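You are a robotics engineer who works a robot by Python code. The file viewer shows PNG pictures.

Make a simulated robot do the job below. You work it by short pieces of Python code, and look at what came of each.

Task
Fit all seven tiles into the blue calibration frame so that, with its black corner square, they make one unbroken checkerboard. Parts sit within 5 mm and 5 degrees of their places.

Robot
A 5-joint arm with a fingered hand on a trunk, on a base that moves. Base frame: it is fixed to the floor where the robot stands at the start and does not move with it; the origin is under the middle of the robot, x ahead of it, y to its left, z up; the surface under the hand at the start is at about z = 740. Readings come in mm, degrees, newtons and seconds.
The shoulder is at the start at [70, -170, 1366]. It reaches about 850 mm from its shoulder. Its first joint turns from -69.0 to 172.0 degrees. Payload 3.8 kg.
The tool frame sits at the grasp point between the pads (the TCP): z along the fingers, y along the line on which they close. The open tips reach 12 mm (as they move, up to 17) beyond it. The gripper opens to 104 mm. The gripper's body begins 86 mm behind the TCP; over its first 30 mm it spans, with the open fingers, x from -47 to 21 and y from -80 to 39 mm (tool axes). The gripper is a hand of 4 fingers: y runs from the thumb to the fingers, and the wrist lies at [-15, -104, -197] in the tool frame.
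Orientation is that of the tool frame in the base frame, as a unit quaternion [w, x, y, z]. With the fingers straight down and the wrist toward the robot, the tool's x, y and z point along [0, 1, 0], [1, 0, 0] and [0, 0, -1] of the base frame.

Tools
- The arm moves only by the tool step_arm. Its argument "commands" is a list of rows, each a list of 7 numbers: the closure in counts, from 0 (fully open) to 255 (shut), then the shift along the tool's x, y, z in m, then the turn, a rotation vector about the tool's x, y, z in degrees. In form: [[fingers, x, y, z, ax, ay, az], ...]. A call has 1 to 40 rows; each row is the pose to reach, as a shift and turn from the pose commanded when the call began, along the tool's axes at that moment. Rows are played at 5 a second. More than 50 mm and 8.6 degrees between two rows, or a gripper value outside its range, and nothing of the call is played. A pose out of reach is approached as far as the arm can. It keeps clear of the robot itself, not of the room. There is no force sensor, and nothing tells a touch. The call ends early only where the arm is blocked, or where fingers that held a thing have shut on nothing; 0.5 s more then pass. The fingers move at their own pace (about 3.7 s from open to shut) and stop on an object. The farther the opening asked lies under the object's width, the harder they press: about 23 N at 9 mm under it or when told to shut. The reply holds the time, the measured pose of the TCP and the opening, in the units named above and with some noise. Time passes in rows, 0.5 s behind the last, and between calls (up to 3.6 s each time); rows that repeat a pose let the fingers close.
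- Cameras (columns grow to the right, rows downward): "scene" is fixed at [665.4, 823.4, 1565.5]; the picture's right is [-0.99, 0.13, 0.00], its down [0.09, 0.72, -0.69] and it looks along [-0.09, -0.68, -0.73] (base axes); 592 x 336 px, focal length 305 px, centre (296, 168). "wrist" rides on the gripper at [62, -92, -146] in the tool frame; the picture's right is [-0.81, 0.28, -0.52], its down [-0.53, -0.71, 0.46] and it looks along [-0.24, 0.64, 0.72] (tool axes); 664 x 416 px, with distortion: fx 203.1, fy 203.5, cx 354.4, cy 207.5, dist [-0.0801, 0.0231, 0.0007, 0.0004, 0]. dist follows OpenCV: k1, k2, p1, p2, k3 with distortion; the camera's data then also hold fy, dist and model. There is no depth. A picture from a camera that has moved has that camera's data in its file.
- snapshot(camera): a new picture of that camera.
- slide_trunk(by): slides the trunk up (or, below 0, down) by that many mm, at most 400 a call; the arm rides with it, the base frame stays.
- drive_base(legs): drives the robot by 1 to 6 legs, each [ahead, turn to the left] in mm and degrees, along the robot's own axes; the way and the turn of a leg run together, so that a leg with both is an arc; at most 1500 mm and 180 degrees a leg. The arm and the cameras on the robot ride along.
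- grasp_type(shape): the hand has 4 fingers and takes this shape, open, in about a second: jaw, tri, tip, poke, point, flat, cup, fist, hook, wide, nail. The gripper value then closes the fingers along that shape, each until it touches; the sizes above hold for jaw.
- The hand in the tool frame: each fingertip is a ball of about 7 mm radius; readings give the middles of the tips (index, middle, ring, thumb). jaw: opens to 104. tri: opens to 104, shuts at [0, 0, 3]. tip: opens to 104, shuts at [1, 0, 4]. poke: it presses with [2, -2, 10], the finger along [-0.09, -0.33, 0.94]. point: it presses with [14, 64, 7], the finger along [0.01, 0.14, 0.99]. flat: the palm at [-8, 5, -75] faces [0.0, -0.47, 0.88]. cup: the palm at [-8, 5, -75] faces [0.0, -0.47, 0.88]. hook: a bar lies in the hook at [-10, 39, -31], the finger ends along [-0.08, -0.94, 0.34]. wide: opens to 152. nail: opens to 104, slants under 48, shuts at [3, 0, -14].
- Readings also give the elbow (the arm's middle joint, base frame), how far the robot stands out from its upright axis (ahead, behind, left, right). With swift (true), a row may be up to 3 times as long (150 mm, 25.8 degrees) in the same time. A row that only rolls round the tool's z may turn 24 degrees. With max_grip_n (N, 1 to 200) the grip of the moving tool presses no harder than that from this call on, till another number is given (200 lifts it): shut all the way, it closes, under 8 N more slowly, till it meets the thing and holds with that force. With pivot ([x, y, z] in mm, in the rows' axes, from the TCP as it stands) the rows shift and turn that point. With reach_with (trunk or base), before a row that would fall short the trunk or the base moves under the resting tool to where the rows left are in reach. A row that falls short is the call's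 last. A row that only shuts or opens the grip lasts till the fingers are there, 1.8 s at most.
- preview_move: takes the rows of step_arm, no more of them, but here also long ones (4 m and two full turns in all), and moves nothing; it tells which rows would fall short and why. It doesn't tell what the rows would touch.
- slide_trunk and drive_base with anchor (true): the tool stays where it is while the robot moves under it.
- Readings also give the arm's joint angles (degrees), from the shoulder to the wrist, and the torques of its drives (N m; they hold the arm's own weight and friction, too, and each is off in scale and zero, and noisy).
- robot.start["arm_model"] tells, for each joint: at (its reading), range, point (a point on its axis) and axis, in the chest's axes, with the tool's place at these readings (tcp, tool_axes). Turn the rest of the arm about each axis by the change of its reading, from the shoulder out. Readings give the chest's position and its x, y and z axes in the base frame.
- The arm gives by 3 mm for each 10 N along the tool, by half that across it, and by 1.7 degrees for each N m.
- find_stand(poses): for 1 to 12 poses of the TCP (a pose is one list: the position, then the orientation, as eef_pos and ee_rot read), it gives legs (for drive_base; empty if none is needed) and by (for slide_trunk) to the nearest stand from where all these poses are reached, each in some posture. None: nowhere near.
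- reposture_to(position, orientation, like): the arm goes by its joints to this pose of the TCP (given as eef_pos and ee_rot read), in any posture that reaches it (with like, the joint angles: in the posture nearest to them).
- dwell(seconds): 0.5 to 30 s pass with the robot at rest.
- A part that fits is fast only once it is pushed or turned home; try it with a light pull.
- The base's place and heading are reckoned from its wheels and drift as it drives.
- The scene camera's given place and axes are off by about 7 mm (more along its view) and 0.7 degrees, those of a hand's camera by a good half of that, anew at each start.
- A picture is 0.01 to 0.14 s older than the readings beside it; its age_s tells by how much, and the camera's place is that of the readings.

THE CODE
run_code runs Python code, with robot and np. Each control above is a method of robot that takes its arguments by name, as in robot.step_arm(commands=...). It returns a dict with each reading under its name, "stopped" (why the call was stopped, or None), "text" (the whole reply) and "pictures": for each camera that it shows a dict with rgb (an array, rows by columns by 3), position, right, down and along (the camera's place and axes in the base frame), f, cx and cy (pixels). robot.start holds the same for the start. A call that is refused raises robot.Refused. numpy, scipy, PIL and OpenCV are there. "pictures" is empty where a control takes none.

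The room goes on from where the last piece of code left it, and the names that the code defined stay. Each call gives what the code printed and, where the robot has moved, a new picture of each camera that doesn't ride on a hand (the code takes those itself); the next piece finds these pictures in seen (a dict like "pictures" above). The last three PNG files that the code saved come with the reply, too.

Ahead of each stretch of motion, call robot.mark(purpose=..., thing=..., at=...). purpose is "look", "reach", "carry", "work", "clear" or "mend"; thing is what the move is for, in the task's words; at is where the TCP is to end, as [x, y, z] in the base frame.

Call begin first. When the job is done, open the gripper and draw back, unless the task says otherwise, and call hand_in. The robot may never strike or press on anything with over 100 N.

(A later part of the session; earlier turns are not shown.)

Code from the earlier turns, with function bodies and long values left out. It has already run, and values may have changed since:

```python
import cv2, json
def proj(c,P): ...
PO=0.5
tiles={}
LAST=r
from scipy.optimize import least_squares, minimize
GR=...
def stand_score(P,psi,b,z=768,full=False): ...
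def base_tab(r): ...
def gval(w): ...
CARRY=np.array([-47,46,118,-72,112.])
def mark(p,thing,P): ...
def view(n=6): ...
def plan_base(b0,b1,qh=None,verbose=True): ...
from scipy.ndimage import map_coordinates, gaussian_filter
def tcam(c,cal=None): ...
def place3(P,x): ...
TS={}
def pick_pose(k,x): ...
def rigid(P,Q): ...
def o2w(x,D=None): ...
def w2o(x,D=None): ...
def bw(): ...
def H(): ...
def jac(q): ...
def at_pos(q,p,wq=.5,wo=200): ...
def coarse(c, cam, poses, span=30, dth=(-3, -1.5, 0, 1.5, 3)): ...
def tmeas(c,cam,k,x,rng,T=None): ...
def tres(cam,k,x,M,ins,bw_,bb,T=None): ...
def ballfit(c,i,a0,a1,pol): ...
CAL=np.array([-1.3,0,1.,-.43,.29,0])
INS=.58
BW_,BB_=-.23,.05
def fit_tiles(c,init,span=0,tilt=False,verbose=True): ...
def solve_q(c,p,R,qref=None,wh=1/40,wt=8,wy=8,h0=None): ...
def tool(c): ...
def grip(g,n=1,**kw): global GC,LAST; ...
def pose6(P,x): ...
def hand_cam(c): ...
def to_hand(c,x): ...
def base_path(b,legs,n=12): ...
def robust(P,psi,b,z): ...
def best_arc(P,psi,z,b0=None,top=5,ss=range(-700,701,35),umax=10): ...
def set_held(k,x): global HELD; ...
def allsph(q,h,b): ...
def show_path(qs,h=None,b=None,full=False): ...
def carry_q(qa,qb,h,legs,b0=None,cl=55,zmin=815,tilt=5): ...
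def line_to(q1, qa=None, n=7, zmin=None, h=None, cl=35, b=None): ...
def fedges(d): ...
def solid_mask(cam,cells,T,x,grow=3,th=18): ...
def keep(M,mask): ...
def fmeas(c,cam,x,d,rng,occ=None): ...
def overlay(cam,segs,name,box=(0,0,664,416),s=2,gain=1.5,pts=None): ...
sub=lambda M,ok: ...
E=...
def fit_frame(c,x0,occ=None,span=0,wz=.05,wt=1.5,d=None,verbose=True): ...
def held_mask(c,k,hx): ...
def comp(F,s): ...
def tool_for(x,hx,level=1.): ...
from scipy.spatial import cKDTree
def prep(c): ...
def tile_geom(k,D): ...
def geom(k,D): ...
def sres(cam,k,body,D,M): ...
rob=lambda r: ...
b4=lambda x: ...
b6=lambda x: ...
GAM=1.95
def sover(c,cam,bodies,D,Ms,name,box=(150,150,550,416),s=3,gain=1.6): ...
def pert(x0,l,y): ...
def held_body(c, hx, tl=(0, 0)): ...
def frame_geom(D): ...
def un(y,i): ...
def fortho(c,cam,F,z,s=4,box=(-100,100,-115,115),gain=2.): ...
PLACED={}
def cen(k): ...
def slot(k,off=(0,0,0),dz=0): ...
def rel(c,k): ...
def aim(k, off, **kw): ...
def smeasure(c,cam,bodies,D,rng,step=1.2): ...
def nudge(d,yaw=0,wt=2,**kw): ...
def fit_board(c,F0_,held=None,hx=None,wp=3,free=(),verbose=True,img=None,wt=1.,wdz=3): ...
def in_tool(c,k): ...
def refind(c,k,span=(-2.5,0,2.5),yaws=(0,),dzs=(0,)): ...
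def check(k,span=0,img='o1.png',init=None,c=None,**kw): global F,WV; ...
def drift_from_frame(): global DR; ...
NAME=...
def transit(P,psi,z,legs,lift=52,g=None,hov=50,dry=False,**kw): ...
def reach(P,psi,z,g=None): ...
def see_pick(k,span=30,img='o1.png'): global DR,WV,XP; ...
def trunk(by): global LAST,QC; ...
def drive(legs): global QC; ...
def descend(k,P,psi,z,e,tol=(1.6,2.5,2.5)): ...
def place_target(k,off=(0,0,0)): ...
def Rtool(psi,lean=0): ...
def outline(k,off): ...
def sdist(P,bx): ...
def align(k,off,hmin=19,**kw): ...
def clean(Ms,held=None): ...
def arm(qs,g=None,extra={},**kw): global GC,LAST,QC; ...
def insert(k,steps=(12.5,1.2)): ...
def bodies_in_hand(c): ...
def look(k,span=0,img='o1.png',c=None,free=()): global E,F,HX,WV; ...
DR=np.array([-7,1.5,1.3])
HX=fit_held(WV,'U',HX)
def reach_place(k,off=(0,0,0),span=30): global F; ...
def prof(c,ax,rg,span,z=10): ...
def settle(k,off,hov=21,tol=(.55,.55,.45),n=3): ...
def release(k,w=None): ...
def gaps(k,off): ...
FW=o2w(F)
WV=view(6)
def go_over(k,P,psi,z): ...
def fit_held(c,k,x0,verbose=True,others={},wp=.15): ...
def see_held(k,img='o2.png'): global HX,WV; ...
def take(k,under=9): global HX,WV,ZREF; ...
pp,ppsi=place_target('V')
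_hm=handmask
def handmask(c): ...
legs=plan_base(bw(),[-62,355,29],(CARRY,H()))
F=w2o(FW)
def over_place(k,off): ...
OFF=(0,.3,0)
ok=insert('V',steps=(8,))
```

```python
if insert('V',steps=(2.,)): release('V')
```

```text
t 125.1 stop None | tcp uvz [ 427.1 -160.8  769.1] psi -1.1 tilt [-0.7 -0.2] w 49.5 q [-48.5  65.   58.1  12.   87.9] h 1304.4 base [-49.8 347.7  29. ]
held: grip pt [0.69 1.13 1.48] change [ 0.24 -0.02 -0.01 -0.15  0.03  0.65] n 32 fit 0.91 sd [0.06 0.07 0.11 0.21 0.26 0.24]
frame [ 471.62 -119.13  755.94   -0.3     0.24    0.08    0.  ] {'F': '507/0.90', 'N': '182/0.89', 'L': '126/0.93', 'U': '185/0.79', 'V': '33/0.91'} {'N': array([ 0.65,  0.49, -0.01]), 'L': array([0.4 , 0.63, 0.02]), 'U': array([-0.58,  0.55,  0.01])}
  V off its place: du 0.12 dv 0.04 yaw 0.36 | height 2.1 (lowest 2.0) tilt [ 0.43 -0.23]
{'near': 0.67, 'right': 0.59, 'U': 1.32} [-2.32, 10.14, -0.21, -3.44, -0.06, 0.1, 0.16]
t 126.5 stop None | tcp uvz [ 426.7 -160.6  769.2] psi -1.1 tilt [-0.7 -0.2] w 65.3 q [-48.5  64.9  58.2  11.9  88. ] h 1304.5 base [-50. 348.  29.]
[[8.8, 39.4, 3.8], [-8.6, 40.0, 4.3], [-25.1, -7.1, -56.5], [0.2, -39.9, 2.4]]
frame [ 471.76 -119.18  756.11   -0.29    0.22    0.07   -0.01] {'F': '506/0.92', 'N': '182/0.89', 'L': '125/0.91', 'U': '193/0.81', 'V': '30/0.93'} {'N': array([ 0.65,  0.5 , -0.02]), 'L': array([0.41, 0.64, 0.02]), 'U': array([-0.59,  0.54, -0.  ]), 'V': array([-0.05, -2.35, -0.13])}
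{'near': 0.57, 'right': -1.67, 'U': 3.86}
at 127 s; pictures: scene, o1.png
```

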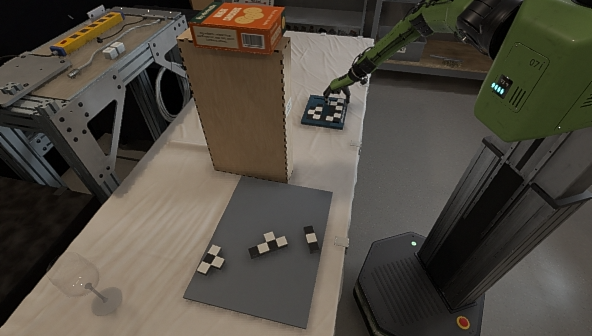

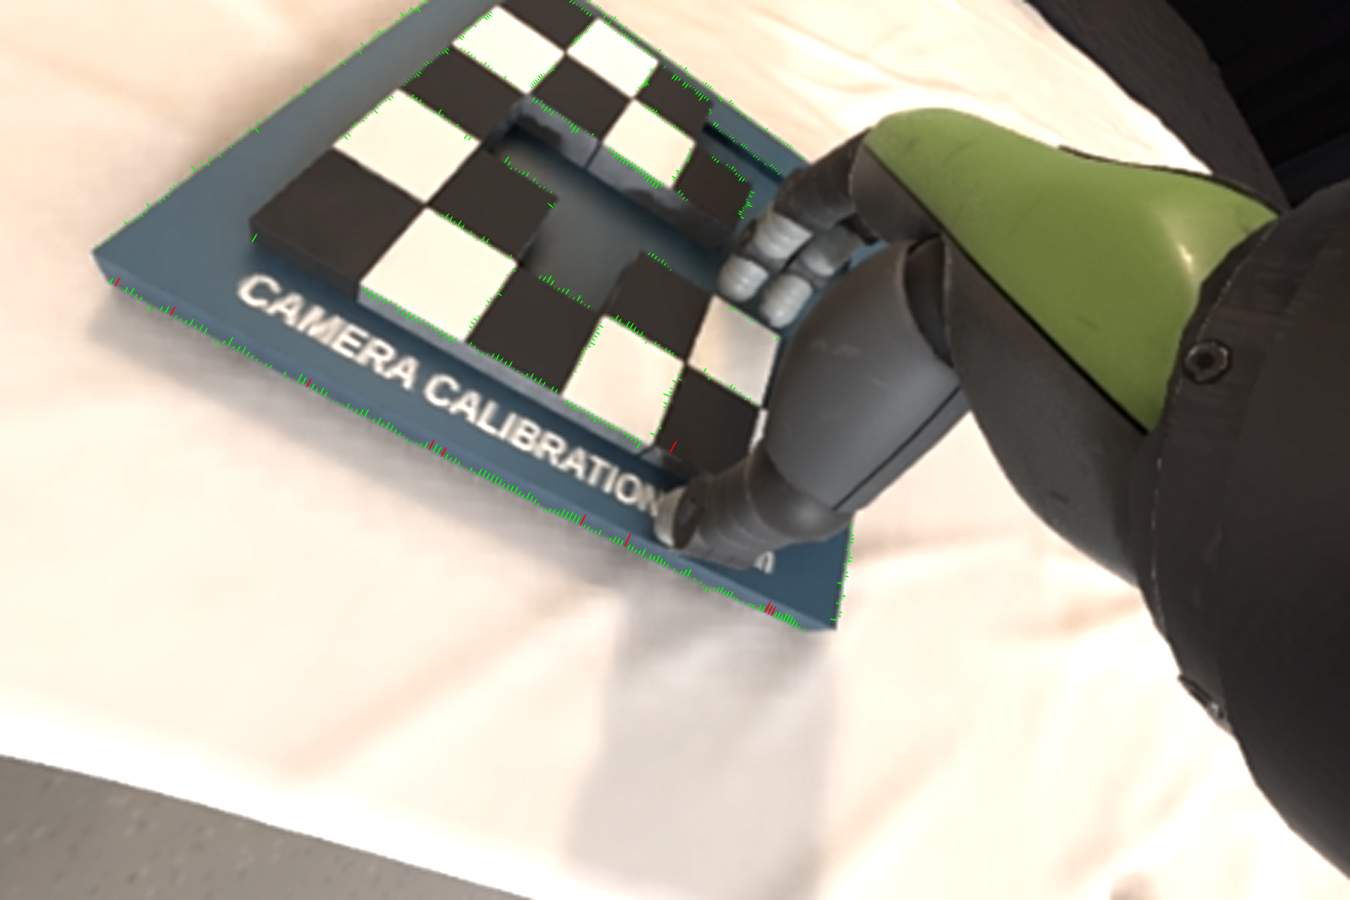

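```python
def _sm(c,cam,bodies,D,rng,step=1.2):
    prep(c); S={}; allp=[];own=[]
    for k,(R,t) in bodies.items():
        A,B,pol,kd,_=geom(k,D); I=[];T=[]
        for i in range(len(A)):
            n=max(2,int(np.linalg.norm(B[i]-A[i])/step)); I+=[i]*n; T+=list((np.arange(n)+.5)/n)
        I=np.array(I);T=np.array(T); P=(A[I]+(B[I]-A[I])*T[:,None])@R.T+t; d=P-cam['position']; vis=(d@cam['along'])/np.linalg.norm(d,axis=1)>.45
        for k2,(R2_,t2) in bodies.items():
            o=(cam['position']-t2)@R2_; dd=d@R2_+1e-9
            for lo,hi in geom(k2,D)[4]:
                t1=(lo+.02-o)/dd;t3=(hi-.02-o)/dd; tn=np.minimum(t1,t3).max(1);tf=np.maximum(t1,t3).min(1); vis&=~((tn<tf)&(tn<1)&(tf>0))
        I,T,P=I[vis],T[vis],P[vis]; p=proj(cam,P); e=proj(cam,P+(B[I]-A[I])@R.T*1e-3)-p; e/=np.linalg.norm(e,axis=1)[:,None]+1e-12
        S[k]=(I,T,p,e); allp.append(p); own+=list((k in PLACED)&(pol[I]==-1))
    allp=np.vstack(allp); tree=cKDTree(allp); out={}; blk=np.array(own)
    for k,(I,T,p,e) in S.items():
        A,B,pol,kd,_=geom(k,D); n=np.c_[e[:,1],-e[:,0]]
        if not len(I): continue
        wh=(k in PLACED)&(pol[I]==1)&(kd[I]==1)&(np.abs(T-.5)<.38)
        ok=np.array([(np.abs((allp[j]-a)@b)*~(blk[j]&w)).max()<.5 for a,b,j,w in zip(p,n,tree.query_ball_point(p,2.4),wh)])&(kd[I]!=9)
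        I,T,p,n=I[ok],T[ok],p[ok],n[ok]
        s=np.arange(-rng-.75,rng+.76,.125); X=p[:,None]+n[:,None]*s[None,:,None]-PO
        pr=np.clip(map_coordinates(c['lin'],[X[...,1],X[...,0]],order=3,prefilter=False,mode='nearest'),1e-5,None); pg=255*pr**(1/GAM)
        g=pr[:,12:]-pr[:,:-12]; gg=(pg[:,12:]-pg[:,:-12])/1.5; ss=s[6:-6]; pl_=pol[I]
        sg=np.where(pl_==0,np.sign(gg[np.arange(len(I)),np.abs(gg).argmax(1)]),pl_)[:,None]; g=g*sg; gg=gg*sg; j=g.argmax(1); gm=g.max(1)
        wgt=np.clip(g-.7*gm[:,None],0,None)*(np.abs(ss[None]-ss[j][:,None])<1.1); off=(wgt*ss).sum(1)/(wgt.sum(1)+1e-12); m=p+n*off[:,None]; st=gg.max(1)
        ok=(j>2)&(j<len(ss)-3)&(st>5)&(map_coordinates(c['m'],[m[:,1]-.5,m[:,0]-.5],order=0,cval=1)==0)
        out[k]=tuple(x[ok] for x in(I,T,m,n,np.clip(st/25,0,1)))
    return out
PLACED['V']=np.zeros(3); F=fit_board(WV,F,free=('V',),img='o1.png'); PLACED['V']=WV['P']['V']; print(gaps('V',PLACED['V']),gaps('Y',(.2,.5,0)),gaps('I',(0,0,0)))
DRM=DR.copy(); drift_from_frame()
P,psi=pick_pose('I',TS['I']); o=best_arc(P,psi-.7,767,ss=[0],top=3)
```

```text
frame [ 471.73 -119.17  756.1    -0.29    0.23    0.07   -0.  ] {'F': '506/0.92', 'N': '205/0.90', 'L': '157/0.92', 'U': '191/0.81', 'V': '47/0.89'} {'N': array([ 0.62,  0.5 , -0.  ]), 'L': array([0.43, 0.64, 0.01]), 'U': array([-0.58,  0.54,  0.  ]), 'V': array([-0.04,  0.2 , -0.1 ])}
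{'near': 0.6, 'right': 0.89, 'U': 1.32} {'N': 1.57, 'L': 1.19, 'U': 1.02, 'V': 1.24} {'right': 0.69, 'V': 1.08}
drift [-11.99   3.04   0.97] base [-67.89 350.13  29.94]
leg 0 43.1 -> [-68. 350.  73.] robust 1.15 score 1.20 [-31.  43. 120. -71.  77.] 1253 box 143 slope -0.101
leg 0 46.1 -> [-68. 350.  76.] robust 1.14 score 1.20 [-36.  48. 120. -69.  85.] 1255 box 118 slope -0.101
leg 0 40.1 -> [-68. 350.  70.] robust 1.12 score 1.20 [-27.  39. 120. -72.  70.] 1248 box 162 slope -0.101
at 127 s; pictures: o1.png
```

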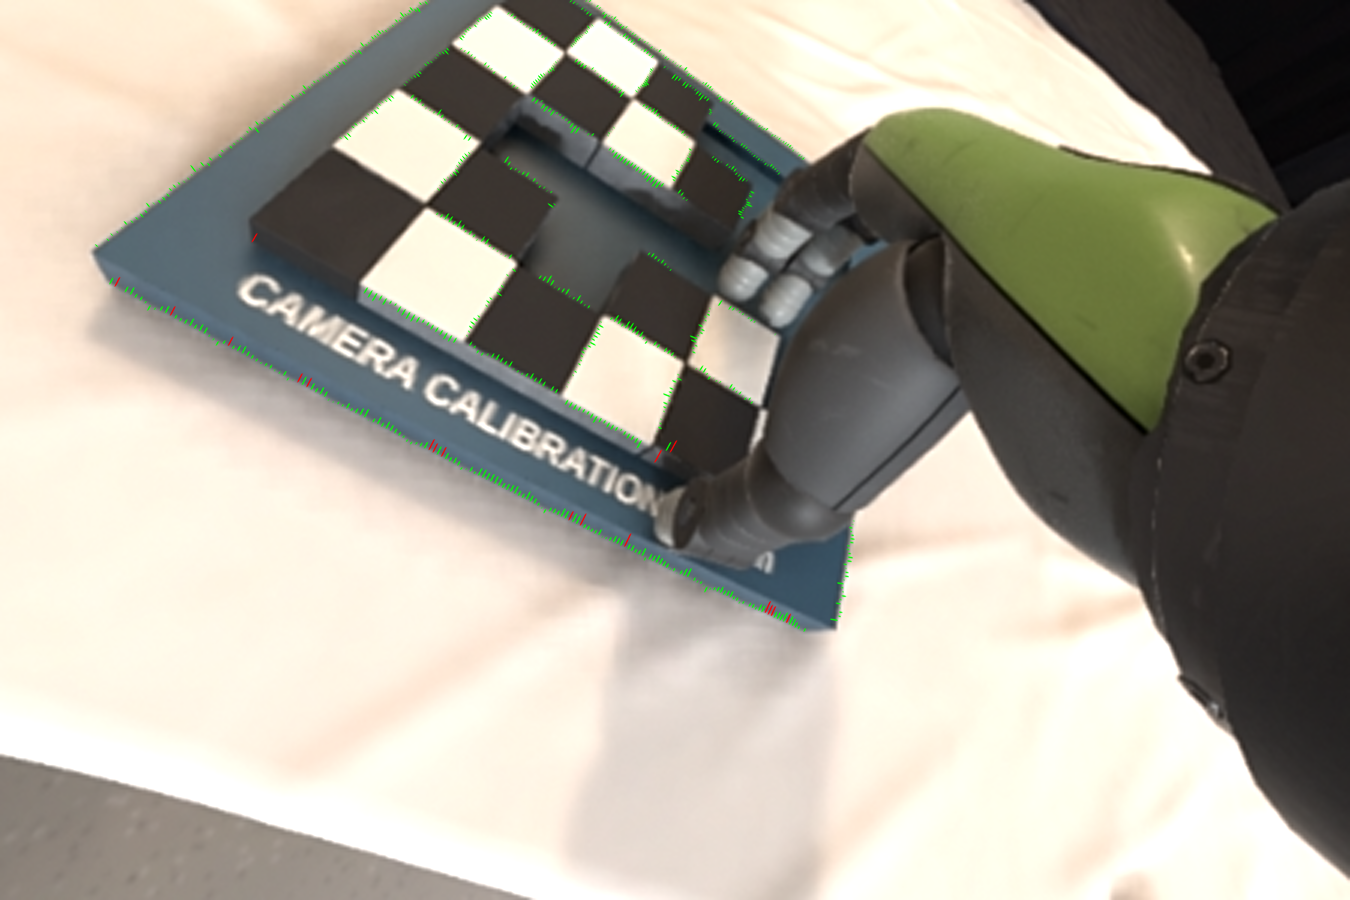

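```python
def fit_tiles(c,init,span=0,tilt=False,verbose=True):
    cam=tcam(c); X=coarse(c,cam,init,span) if span else dict(init); ks=list(X); y=np.r_[X[ks[0]][2],.1,0,np.concatenate([X[k][[0,1,3]] for k in ks])]
    for rng in(4,2,1.5):
        Ms={k:tmeas(c,cam,k,X[k],rng) for k in ks}; y0=y.copy()
        def f(y):
            cm=tcam(c,CAL+np.r_[0,0,0,y[1:3],0]); return np.concatenate([rob(tres(cm,k,np.r_[y[3+3*i:5+3*i],y[0],y[5+3*i]],Ms[k],INS,BW_,BB_)) for i,k in enumerate(ks)]+[(y-y0)*.003,(y[1:3]-[.12,0])*2,[(y[0]-764)*.25]])
        s_=least_squares(f,y); y=s_.x
        X={k:np.r_[y[3+3*i:5+3*i],y[0],y[5+3*i]] for i,k in enumerate(ks)}; cam=tcam(c,CAL+np.r_[0,0,0,y[1:3],0])
    c['Ms']=Ms; c['X']={k:X[k] for k in ks if len(Ms[k][0])>20}
    if verbose: print('med res',np.median(np.abs(s_.fun)).round(3),'tilt',y[1:3],{k:(X[k],len(Ms[k][0])) for k in ks})
    return c['X']
def visible(k):
    c=view(1); m=handmask(c); p=proj(tcam(c),place3(np.c_[tiles[k]['cells']*28,np.zeros(len(tiles[k]['cells']))],w2o(TS[k])))
    return (map_coordinates(m,[p[:,1],p[:,0]],order=0,cval=1)==0).mean()
def to_tile(k,legs,w):
    P,psi=pick_pose(k,TS[k]); f=stand_score(P,psi-.7,base_path(bw(),legs)[-1],767,True)
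    trunk(max(52,f[2]+48-H()))
    mark('reach',NAME[k],[*w2o([*P,0])[:2],767])
    transit(P,psi-.7,767,legs,lift=0,hov=40,g=gval(w))
    v=visible(k); print('visible',v)
    if v>.7: return go_over(k,*see_pick(k,span=30)[:3])
    reach(P,psi-.7,767); return see_pick(k,span=30)
P,psi,z,e=to_tile('I',[(0,44.5)],46)
```

```text
t 127.8 stop None | tcp uvz [ 428.2 -160.4  819.7] psi -1.1 tilt [-0.57 -0.39] w 65.3 q [-49.   65.4  58.5  11.9  88.5] h 1353.0 base [-50.3 347.1  29. ]
stand [-68. 349.  74.] (1.2, array([-33.31,  45.25, 119.99, -69.9 ,  80.52]), np.float64(1254.9388100775345), np.float64(132.27214788395793), np.float64(-0.10182575923499865))
carry [-47.  48. 114. -45.  75.] [ 236. -386.  815.] psi -32.0
rows 9 box clear 156 lowest 802 tilt 5
t 130.1 stop None | tcp uvz [347.1 124.  814.4] psi -2.9 tilt [ 1.17 -4.71] w 46.1 q [-47.   48.4 114.1 -45.1  74.7] h 1353.1 base [-50.5 347.5  29. ]
t 132.4 stop None | tcp uvz [388.9 457.4 813.6] psi 40.6 tilt [ 1.09 -4.82] w 46.1 q [-47.2  48.3 114.2 -45.   74.6] h 1352.9 base [-50.6 347.5  72.5]
visible 1.0
med res 0.043 tilt [ 0.16 -0.02] {'T': (array([686.89, 677.84, 763.95, -97.6 ]), 112), 'Y': (array([ 567.91,  601.97,  763.95, -146.01]), 109), 'I': (array([403.83, 551.21, 763.95, -65.13]), 72)}
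drift [-9.32  3.59  1.06] | tile off the hand x,y [35.51 64.06] yaw -16.5 below 49.9 tilt [ 1.16 -4.8 ]
q [-32.43  44.26 121.06 -70.97  78.62] dq [ 14.77  -4.04   6.86 -25.97   4.02] trunk -102.5 left over mm [ 0. -0.  0.] deg [0. 0. 0.]
rows 4 box clear 135 lowest 812 tilt 3
t 133.7 stop None | tcp uvz [413.3 524.  868.3] psi 24.1 tilt [ 0.   -0.16] w 46.1 q [-32.7  44.4 121.3 -71.2  78.9] h 1352.8 base [-50.6 347.1  72.5]
med res 0.051 tilt [ 0.17 -0.02] {'T': (array([687.76, 677.21, 764.61, -98.04]), 117), 'Y': (array([ 568.39,  601.12,  764.61, -145.96]), 102), 'I': (array([404.2 , 550.22, 764.61, -65.08]), 60)}
drift [-10.2    4.92   1.01] | tile off the hand x,y [0.74 1.83] yaw 0.0 below 105.2 tilt [-0.03 -0.09]
at 134 s; pictures: scene, o1.png
```

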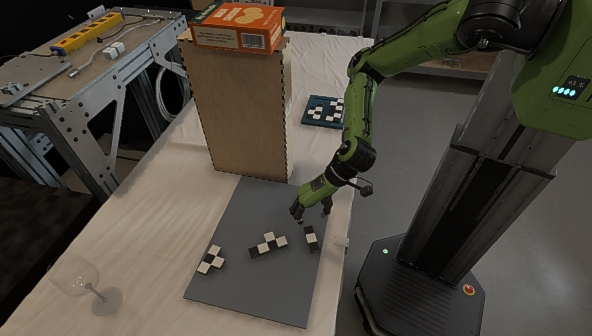

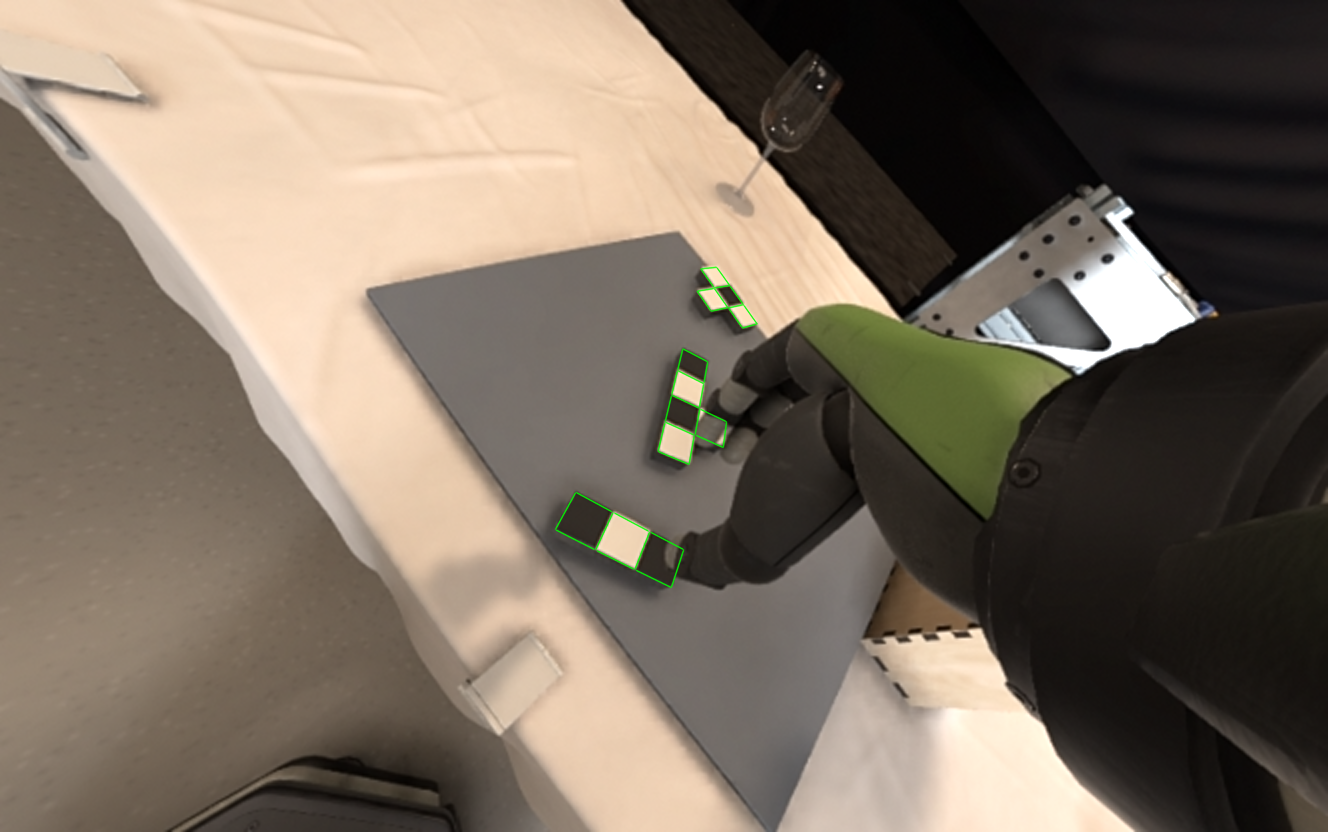

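```python
P,psi,z,e=descend('I',P,psi,z,e)
assert 0.5<tool(WV)[2]-z<4.2
take('I')
def to_frame(k,off,legs=None):
    global F
    pp,ppsi=place_target(k,off)
    if legs is None: o=best_arc(pp[:2],ppsi,pp[2],ss=[0],top=3); legs=[(0,o[0][2])]
    f=stand_score(pp[:2],ppsi,base_path(bw(),legs)[-1],pp[2],True)
    mark('carry',NAME[k],[*w2o([*pp[:2],0])[:2],pp[2]])
    trunk(max(50,f[2]+60-H())); see_held(k); assert LAST['grip_width']>GR[k][2]*28-9.5
    transit(pp[:2],ppsi,pp[2],legs,lift=0,zmin=824)
    F=w2o(FW); look(k,span=36); print(F-w2o(FW))
OFF=(0,.25,0); print(gaps('I',OFF))
to_frame('I',OFF)
```

```text
t 135.4 stop None | tcp uvz [413.8 523.6 766.9] psi 24.3 tilt [0. 0.] w 46.1 q [-32.8  44.6 121.3 -71.1  79. ] h 1249.9 base [-50.8 348.4  72.5]
med res 0.057 tilt [ 0.16 -0.02] {'T': (array([687.72, 678.4 , 764.43, -98.14]), 110), 'Y': (array([ 568.58,  602.12,  764.43, -146.32]), 61), 'I': (array([404.3 , 551.33, 764.43, -65.05]), 42)}
drift [-10.65   4.07   0.97] | tile off the hand x,y [1.02 1.52] yaw 0.1 below 2.3 tilt [-0.08 -0.01]
t 136.7 stop None | tcp uvz [414.1 523.9 766.4] psi 24.3 tilt [-0.08 -0.08] w 22.7 q [-32.7  44.5 121.2 -71.   78.9] h 1249.9 base [-50.7 348.5  72.5]
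[[7.9, 17.6, 3.4], [-8.7, 17.6, 3.2], [-24.5, -6.7, -62.0], [-0.3, -17.6, 1.9]]
held: grip pt [0.73 2.44 1.63] change [-0.29  0.54 -0.01  0.    0.01  0.96] n 52 fit 0.87 sd [0.05 0.1  0.11 0.16 0.23 0.19]
{'right': 0.94, 'V': 0.94}
leg 0 -63.5 -> [-67. 352.  10.] robust 1.03 score 1.20 [ 19.  39.  54. -74.  85.] 1274 box 268 slope -0.100
leg 0 -60.5 -> [-67. 352.  13.] robust 0.82 score 1.16 [ 19.  39.  44. -66.  88.] 1311 box 266 slope -0.126
leg 0 -57.5 -> [-67. 352.  16.] robust 0.39 score 0.74 [ 20.  40.  34. -58.  90.] 1338 box 260 slope -0.167
t 138.3 stop None | tcp uvz [414.4 524.3 850.6] psi 24.3 tilt [-0.08 -0.08] w 23.2 q [-32.6  44.4 121.1 -71.   78.8] h 1333.4 base [-50.1 347.4  72.5]
held: grip pt [1.01 1.95 1.67] change [ 0.28 -0.5   0.04  0.43 -0.27 -1.44] n 80 fit 0.88 sd [0.05 0.08 0.1  0.13 0.22 0.17]
stand [-67. 351.  10.] (1.2, array([ 18.66,  39.29,  54.29, -74.53,  85.56]), np.float64(1274.6717057828082), np.float64(268.0791308385556), np.float64(-0.1000143586027165))
carry [-31.  38. 124. -90.  95.] [ 265. -374.  846.] psi -73.0
rows 5 box clear 138 lowest 823 tilt 5
t 139.7 stop None | tcp uvz [386.  488.5 845.2] psi -1.1 tilt [ 0.1  -5.05] w 23.2 q [-31.3  38.2 124.6 -89.8  94.8] h 1332.7 base [-49.7 346.4  72.5]
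t 142.9 stop None | tcp uvz [273.8  22.9 846.4] psi -63.6 tilt [ 0.02 -4.93] w 23.2 q [-31.4  38.3 124.5 -89.7  94.8] h 1332.7 base [-49.5 346.4   9.7]
held: grip pt [1.11 1.89 1.58] change [ 0.1  -0.05 -0.1   0.21  0.15 -0.07] n 89 fit 0.87 sd [0.03 0.06 0.09 0.14 0.13 0.11]
frame [ 471.27 -119.85  755.47   -0.39    0.14    0.01   -0.01] {'F': '761/0.89', 'N': '190/0.89', 'L': '128/0.93', 'U': '129/0.86', 'V': '88/0.89', 'I': '88/0.87'} {'N': array([0.63, 0.46, 0.  ]), 'L': array([0.38, 0.66, 0.03]), 'U': array([-0.55,  0.51,  0.01]), 'V': array([-0.03,  0.19, -0.09])}
  I off its place: du -196.03 dv 210.82 yaw 28.01 | height 77.8 (lowest 76.6) tilt [5.54 1.34]
[ 0.91  0.37 -0.02 -0.09]
at 143 s; pictures: scene, o2.png, o1.png
```

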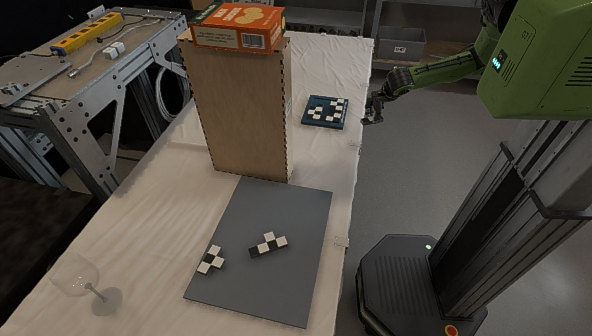

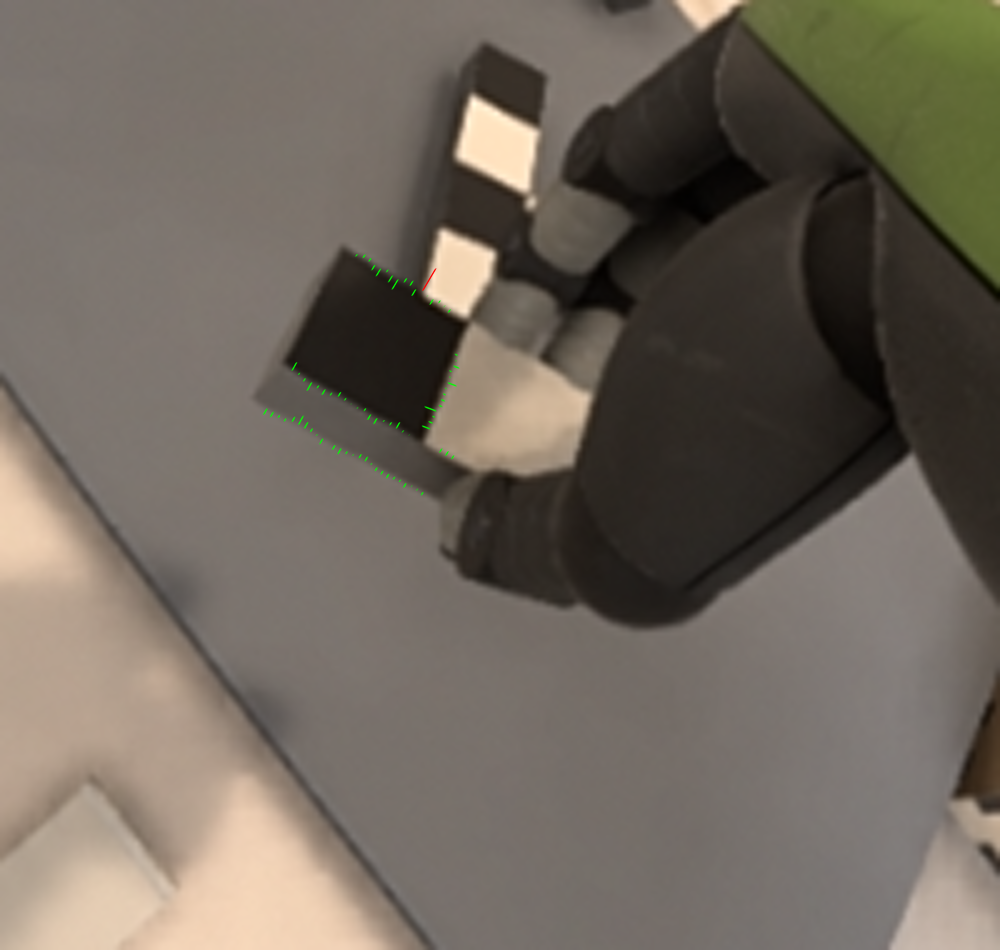

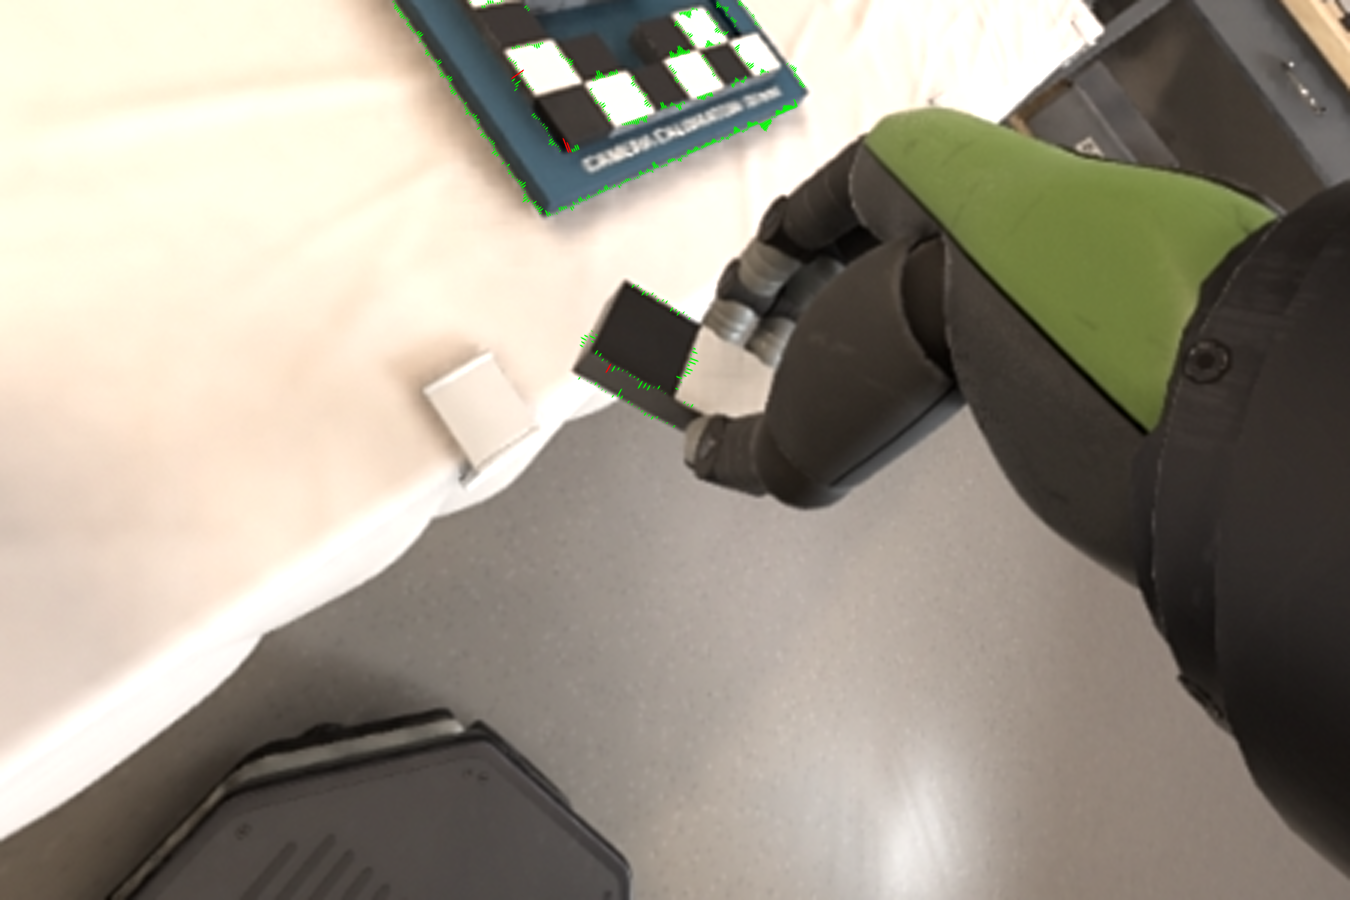

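```python
def settle(k,off,hov=20,gmin=.45,n=2,far=1.3):
    ok=lambda:min(gaps(k,E[:3]).values())>gmin and (np.abs(E[:3]-off)<far).all() and np.abs(E[4:]).max()<1.6
    q,dh=aim(k,off,wt=1,h0=-E[3],wh=.1); rise=-dh-E[3]
    trunk(max(hov,hov-rise)-E[3]); look(k,span=4)
    for i in range(n):
        if ok(): break
        q,dh=aim(k,off,wt=1,h0=-hov,wh=.15)
        if -dh<hov-1: q,dh=aim(k,off,wt=1,h0=-hov+.5,wh=1)
        arm([q],nmin=2,vmax=12); look(k,span=2)
    print(gaps(k,E[:3]),ok()); return ok()
OFF=(.1,.25,0)
over_place('I',OFF)
settle('I',OFF)
```

```text
(1.2, array([ 18.  ,  39.9 ,  55.17, -76.21,  87.57]), np.float64(1270.8759764341817), np.float64(273.5611482212974), np.float64(-0.10091696232322452))
q [ 17.83  39.95  55.5  -76.43  87.61] dq [ 49.23   1.65 -69.    13.27  -7.19] trunk -62.6 left over mm [ 0.  0. -0.] deg [-0.  0. -0.]
rows 10 box clear 181 lowest 808 tilt 4
t 145.4 stop None | tcp uvz [ 467.9 -187.   829.7] psi -91.4 tilt [-0.21  0.74] w 23.9 q [ 18.   40.   55.1 -76.2  87.3] h 1332.7 base [-49.7 346.3   9.8]
held: grip pt [1.24 0.95 1.22] change [ 0.13 -0.94 -0.35 -1.01  0.58  0.77] n 77 fit 0.77 sd [0.03 0.08 0.09 0.14 0.14 0.12]
frame [ 468.53 -120.    756.16   -0.43    0.11    0.04    0.06] {'F': '377/0.89', 'N': '152/0.88', 'L': '40/0.77', 'U': '138/0.71', 'V': '112/0.83', 'I': '74/0.78'} {'N': array([ 0.7 ,  0.46, -0.02]), 'L': array([0.34, 0.66, 0.01]), 'U': array([-0.58,  0.52, -0.02]), 'V': array([-0.09,  0.15, -0.05])}
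  I off its place: du 1.86 dv 0.86 yaw -0.57 | height 62.4 (lowest 62.0) tilt [-0.99 -0.32]
q [ 18.19  39.73  54.03 -75.38  86.65] dq [ 0.35 -0.22 -1.48  1.05 -0.96] trunk -57.1 left over mm [ 0.  0. -0.] deg [-0.61  0.41 -0.  ]
t 146.5 stop None | tcp uvz [ 468.9 -188.4  794.2] psi -91.4 tilt [-0.18  0.85] w 22.4 q [ 17.9  40.   55.3 -76.3  87.3] h 1295.1 base [-50.7 346.7   9.8]
held: grip pt [1.24 1.24 1.54] change [-0.    0.29  0.31 -0.06 -0.09  0.69] n 66 fit 0.88 sd [0.05 0.09 0.11 0.17 0.23 0.19]
frame [ 468.22 -122.22  755.81   -0.37    0.02   -0.02    0.03] {'F': '368/0.92', 'N': '163/0.85', 'L': '13/0.84', 'U': '127/0.74', 'V': '73/0.83', 'I': '66/0.88'} {'N': array([ 0.71,  0.49, -0.04]), 'L': array([0.35, 0.64, 0.02]), 'U': array([-0.57,  0.55, -0.  ]), 'V': array([-0.09,  0.16, -0.07])}
  I off its place: du 1.93 dv 0.88 yaw -1.23 | height 25.7 (lowest 25.4) tilt [-1.17 -0.28]
q [ 18.17  39.65  53.33 -74.31  85.91] dq [ 0.27 -0.35 -1.97  1.99 -1.39] trunk -17.2 left over mm [ 0.  0. -0.] deg [-0.72  0.47 -0.  ]
q [ 18.03  39.78  53.9  -74.81  85.91] dq [ 0.13 -0.22 -1.4   1.49 -1.39] trunk -19.4 left over mm [ 0.  0. -0.] deg [-0.85  0.56 -0.  ]
t 147.4 stop None | tcp uvz [ 468.  -188.1  785.8] psi -90.6 tilt [-0.75  0.37] w 23.3 q [ 18.2  39.7  53.6 -74.9  86.2] h 1295.1 base [-50.3 346.5   9.8]
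held: grip pt [0.93 1.08 1.45] change [-0.32 -0.16 -0.09 -0.57  0.72 -0.59] n 91 fit 0.74 sd [0.04 0.09 0.1  0.21 0.19 0.19]
frame [ 468.26 -121.3   756.63   -0.39    0.09   -0.      0.1 ] {'F': '393/0.90', 'N': '159/0.86', 'L': '7/0.93', 'U': '122/0.80', 'V': '71/0.76', 'I': '91/0.74'} {'N': array([ 0.69,  0.48, -0.04]), 'L': array([0.35, 0.64, 0.03]), 'U': array([-0.6 ,  0.54, -0.04]), 'V': array([-0.12,  0.13, -0.06])}
  I off its place: du -0.34 dv -0.33 yaw 0.18 | height 18.6 (lowest 18.1) tilt [-1.37 -0.32]
q [ 19.21  39.54  52.21 -74.75  85.01] dq [ 1.18 -0.24 -1.69  0.06 -0.9 ] trunk -17.1 left over mm [ 0.  0. -0.] deg [-0.74  0.52 -0.  ]
q [ 19.06  39.67  52.82 -75.29  85.01] dq [ 1.03 -0.11 -1.08 -0.47 -0.9 ] trunk -19.4 left over mm [ 0.  0. -0.] deg [-0.87  0.62 -0.  ]
t 147.9 stop None | tcp uvz [ 466.9 -188.3  787.3] psi -90.6 tilt [-1.48  0.16] w 23.3 q [ 19.1  39.7  52.6 -75.2  85.3] h 1295.1 base [-50.4 346.4   9.8]
held: grip pt [0.96 0.98 1.48] change [ 0.03 -0.1   0.03 -0.04  0.26 -0.4 ] n 90 fit 0.84 sd [0.04 0.08 0.1  0.19 0.19 0.17]
frame [ 468.54 -120.15  755.64   -0.38    0.13   -0.      0.04] {'F': '388/0.92', 'N': '162/0.84', 'L': '7/0.84', 'U': '122/0.77', 'V': '69/0.78', 'I': '90/0.84'} {'N': array([ 0.69,  0.48, -0.04]), 'L': array([0.36, 0.63, 0.03]), 'U': array([-0.6 ,  0.57, -0.03]), 'V': array([-0.11,  0.18, -0.05])}
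  I off its place: du -0.03 dv -0.32 yaw 0.52 | height 19.3 (lowest 19.2) tilt [-1.11  0.05]
{'right': 0.0, 'V': 0.93} False
at 148 s; pictures: scene, o1.png
```

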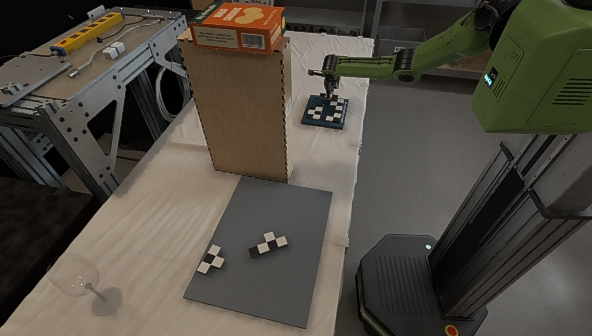

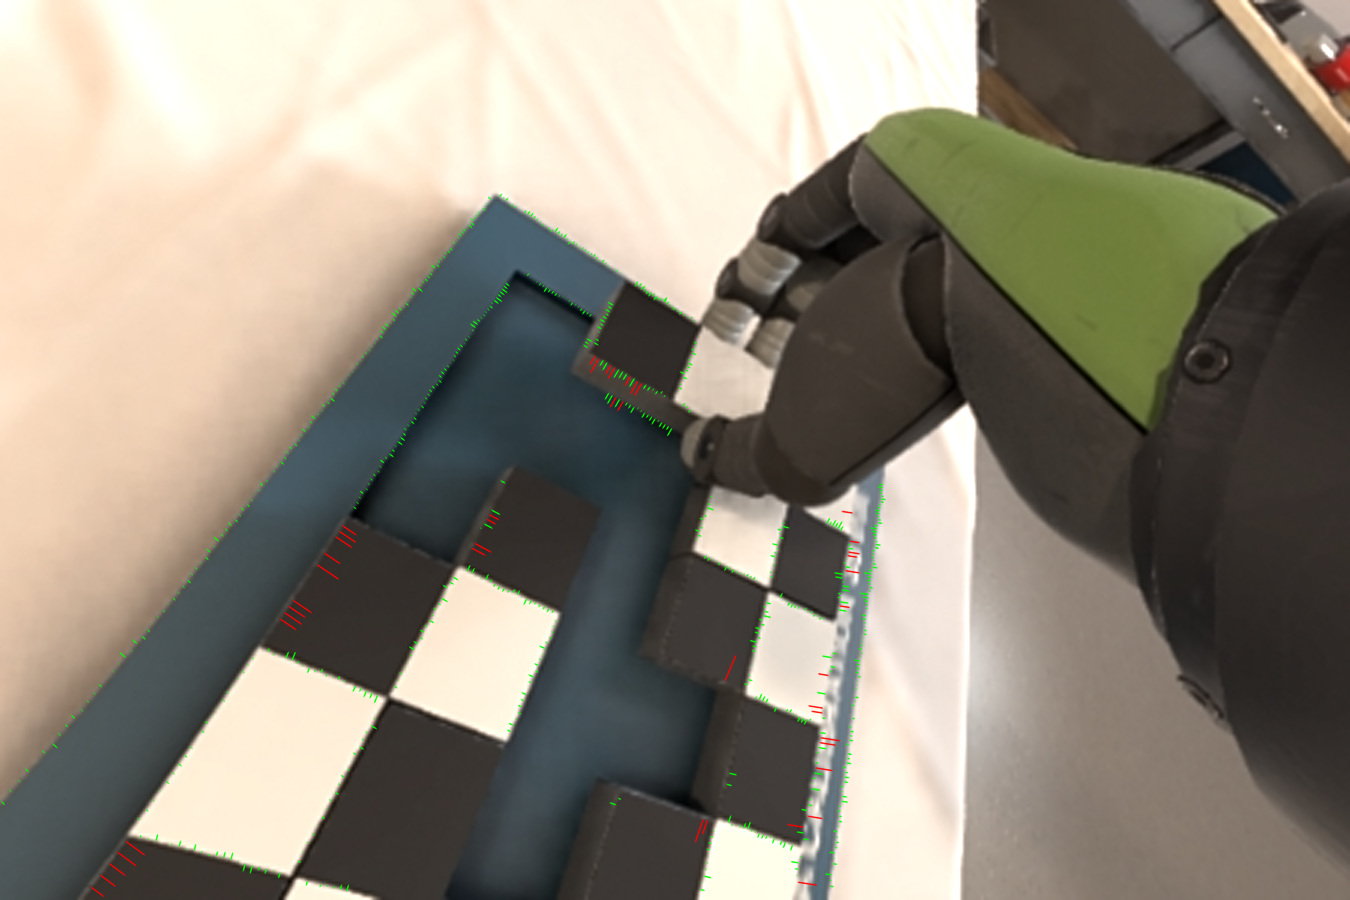

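```python
insert('I',steps=(8.5,))
```

```text
t 148.8 stop None | tcp uvz [ 465.9 -188.3  777.1] psi -90.5 tilt [-1.37  0.14] w 22.3 q [ 19.   39.6  52.8 -75.2  85.4] h 1287.1 base [-51.2 346.9   9.8]
held: grip pt [0.98 1.26 1.73] change [ 0.03  0.29  0.25  0.36 -0.96  0.43] n 89 fit 0.84 sd [0.03 0.08 0.1  0.19 0.13 0.15]
frame [ 468.43 -121.4   756.31   -0.43    0.12    0.05    0.13] {'F': '392/0.90', 'N': '174/0.84', 'L': '0/0.00', 'U': '119/0.78', 'V': '66/0.81', 'I': '70/0.83'} {'N': array([ 0.69,  0.46, -0.03]), 'L': array([0.36, 0.67, 0.04]), 'U': array([-0.6 ,  0.55, -0.02]), 'V': array([-0.13,  0.15, -0.06])}
  I off its place: du -0.39 dv 0.09 yaw 0.11 | height 9.0 (lowest 8.3) tilt [-0.67  1.02]
{'right': 0.7, 'V': 0.67} [8.58, 11.66, 0.09, 2.36, 0.02, 0.31, 0.16]
at 149 s; pictures: scene, o1.png
```

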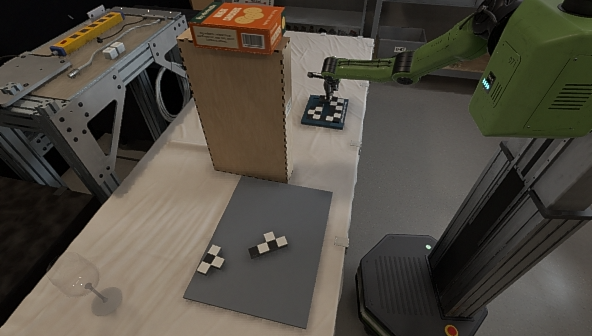

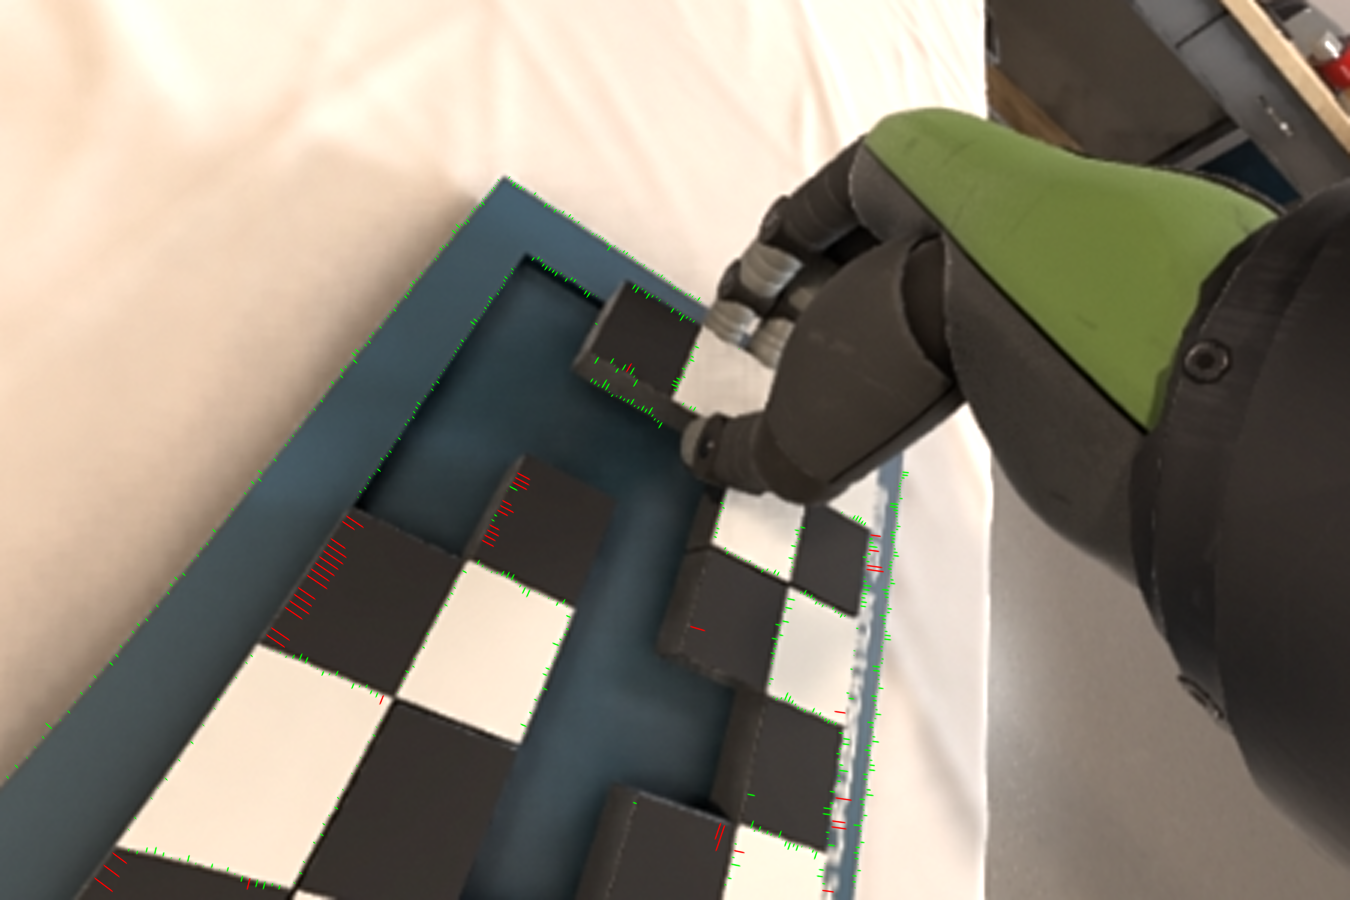

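```python
if insert('I',steps=(2.4,)):
    if E[0]>-.7:
        mark('work',NAME['I'],tool(WV)[:3]+[-1,0,0]); nudge([-1.1-E[0],0,0]); look('I')
    OFF=(-.9,0,0); release('I')
```

```text
t 149.8 stop None | tcp uvz [ 467.5 -188.1  770.9] psi -90.5 tilt [-1.37  0.14] w 22.0 q [ 19.1  39.7  52.7 -75.2  85.3] h 1280.0 base [-50.8 347.6   9.8]
held: grip pt [0.95 1.59 1.7 ] change [-0.04  0.32 -0.03  0.37 -0.2  -0.42] n 48 fit 0.81 sd [0.05 0.1  0.11 0.24 0.22 0.23]
frame [ 467.68 -121.65  755.95   -0.29    0.23    0.04    0.13] {'F': '389/0.91', 'N': '164/0.83', 'L': '0/0.00', 'U': '113/0.80', 'V': '71/0.79', 'I': '50/0.80'} {'N': array([ 0.67,  0.45, -0.03]), 'L': array([0.36, 0.67, 0.04]), 'U': array([-0.59,  0.54, -0.01]), 'V': array([-0.18,  0.1 , -0.07])}
  I off its place: du -0.33 dv -0.99 yaw 0.53 | height 2.8 (lowest 2.0) tilt [-0.3  1.2]
{'right': -0.68, 'V': 0.64} [8.01, 11.03, 0.23, 2.61, -0.05, 0.27, 0.27]
q [ 18.89  39.73  52.96 -75.33  85.39] dq [-0.21  0.03  0.26 -0.13  0.09] trunk 0.0 left over mm [ 0.  0. -0.] deg [-0.07  0.05 -0.  ]
t 150.3 stop None | tcp uvz [ 466.4 -187.5  770.9] psi -90.5 tilt [-1.35  0.25] w 22.0 q [ 18.8  39.7  53.1 -75.3  85.5] h 1280.1 base [-50.7 347.5   9.8]
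held: grip pt [0.92 1.28 1.69] change [-0.03 -0.31 -0.    0.32 -0.12  0.36] n 39 fit 0.90 sd [0.05 0.09 0.11 0.22 0.23 0.22]
frame [ 468.48 -121.48  757.25   -0.36    0.23    0.02    0.15] {'F': '390/0.91', 'N': '167/0.84', 'L': '0/0.00', 'U': '118/0.79', 'V': '66/0.76', 'I': '38/0.90'} {'N': array([ 0.69,  0.42, -0.02]), 'L': array([0.36, 0.67, 0.04]), 'U': array([-0.56,  0.49,  0.  ]), 'V': array([-0.29,  0.18, -0.04])}
  I off its place: du -1.01 dv 0.58 yaw 0.20 | height 2.2 (lowest 1.4) tilt [0.   1.31]
t 151.7 stop None | tcp uvz [ 466.1 -187.9  770.7] psi -90.7 tilt [-1.48  0.16] w 37.0 q [ 18.8  39.7  53.  -75.3  85.5] h 1280.0 base [-50.8 347.6   9.8]
[[8.7, 25.1, 4.2], [-8.6, 25.9, 4.2], [-23.8, -7.0, -56.7], [0.3, -27.3, 3.4]]
frame [ 468.63 -121.56  757.24   -0.36    0.23    0.03    0.16] {'F': '388/0.90', 'N': '170/0.84', 'L': '0/0.00', 'U': '116/0.82', 'V': '56/0.59', 'I': '70/0.85'} {'N': array([ 0.68,  0.42, -0.02]), 'L': array([0.36, 0.67, 0.04]), 'U': array([-0.56,  0.48, -0.01]), 'V': array([-0.29,  0.2 , -0.05]), 'I': array([-0.88,  0.9 ,  0.47])}
{'right': 1.26, 'V': 0.09}
at 152 s; pictures: scene, o1.png
```

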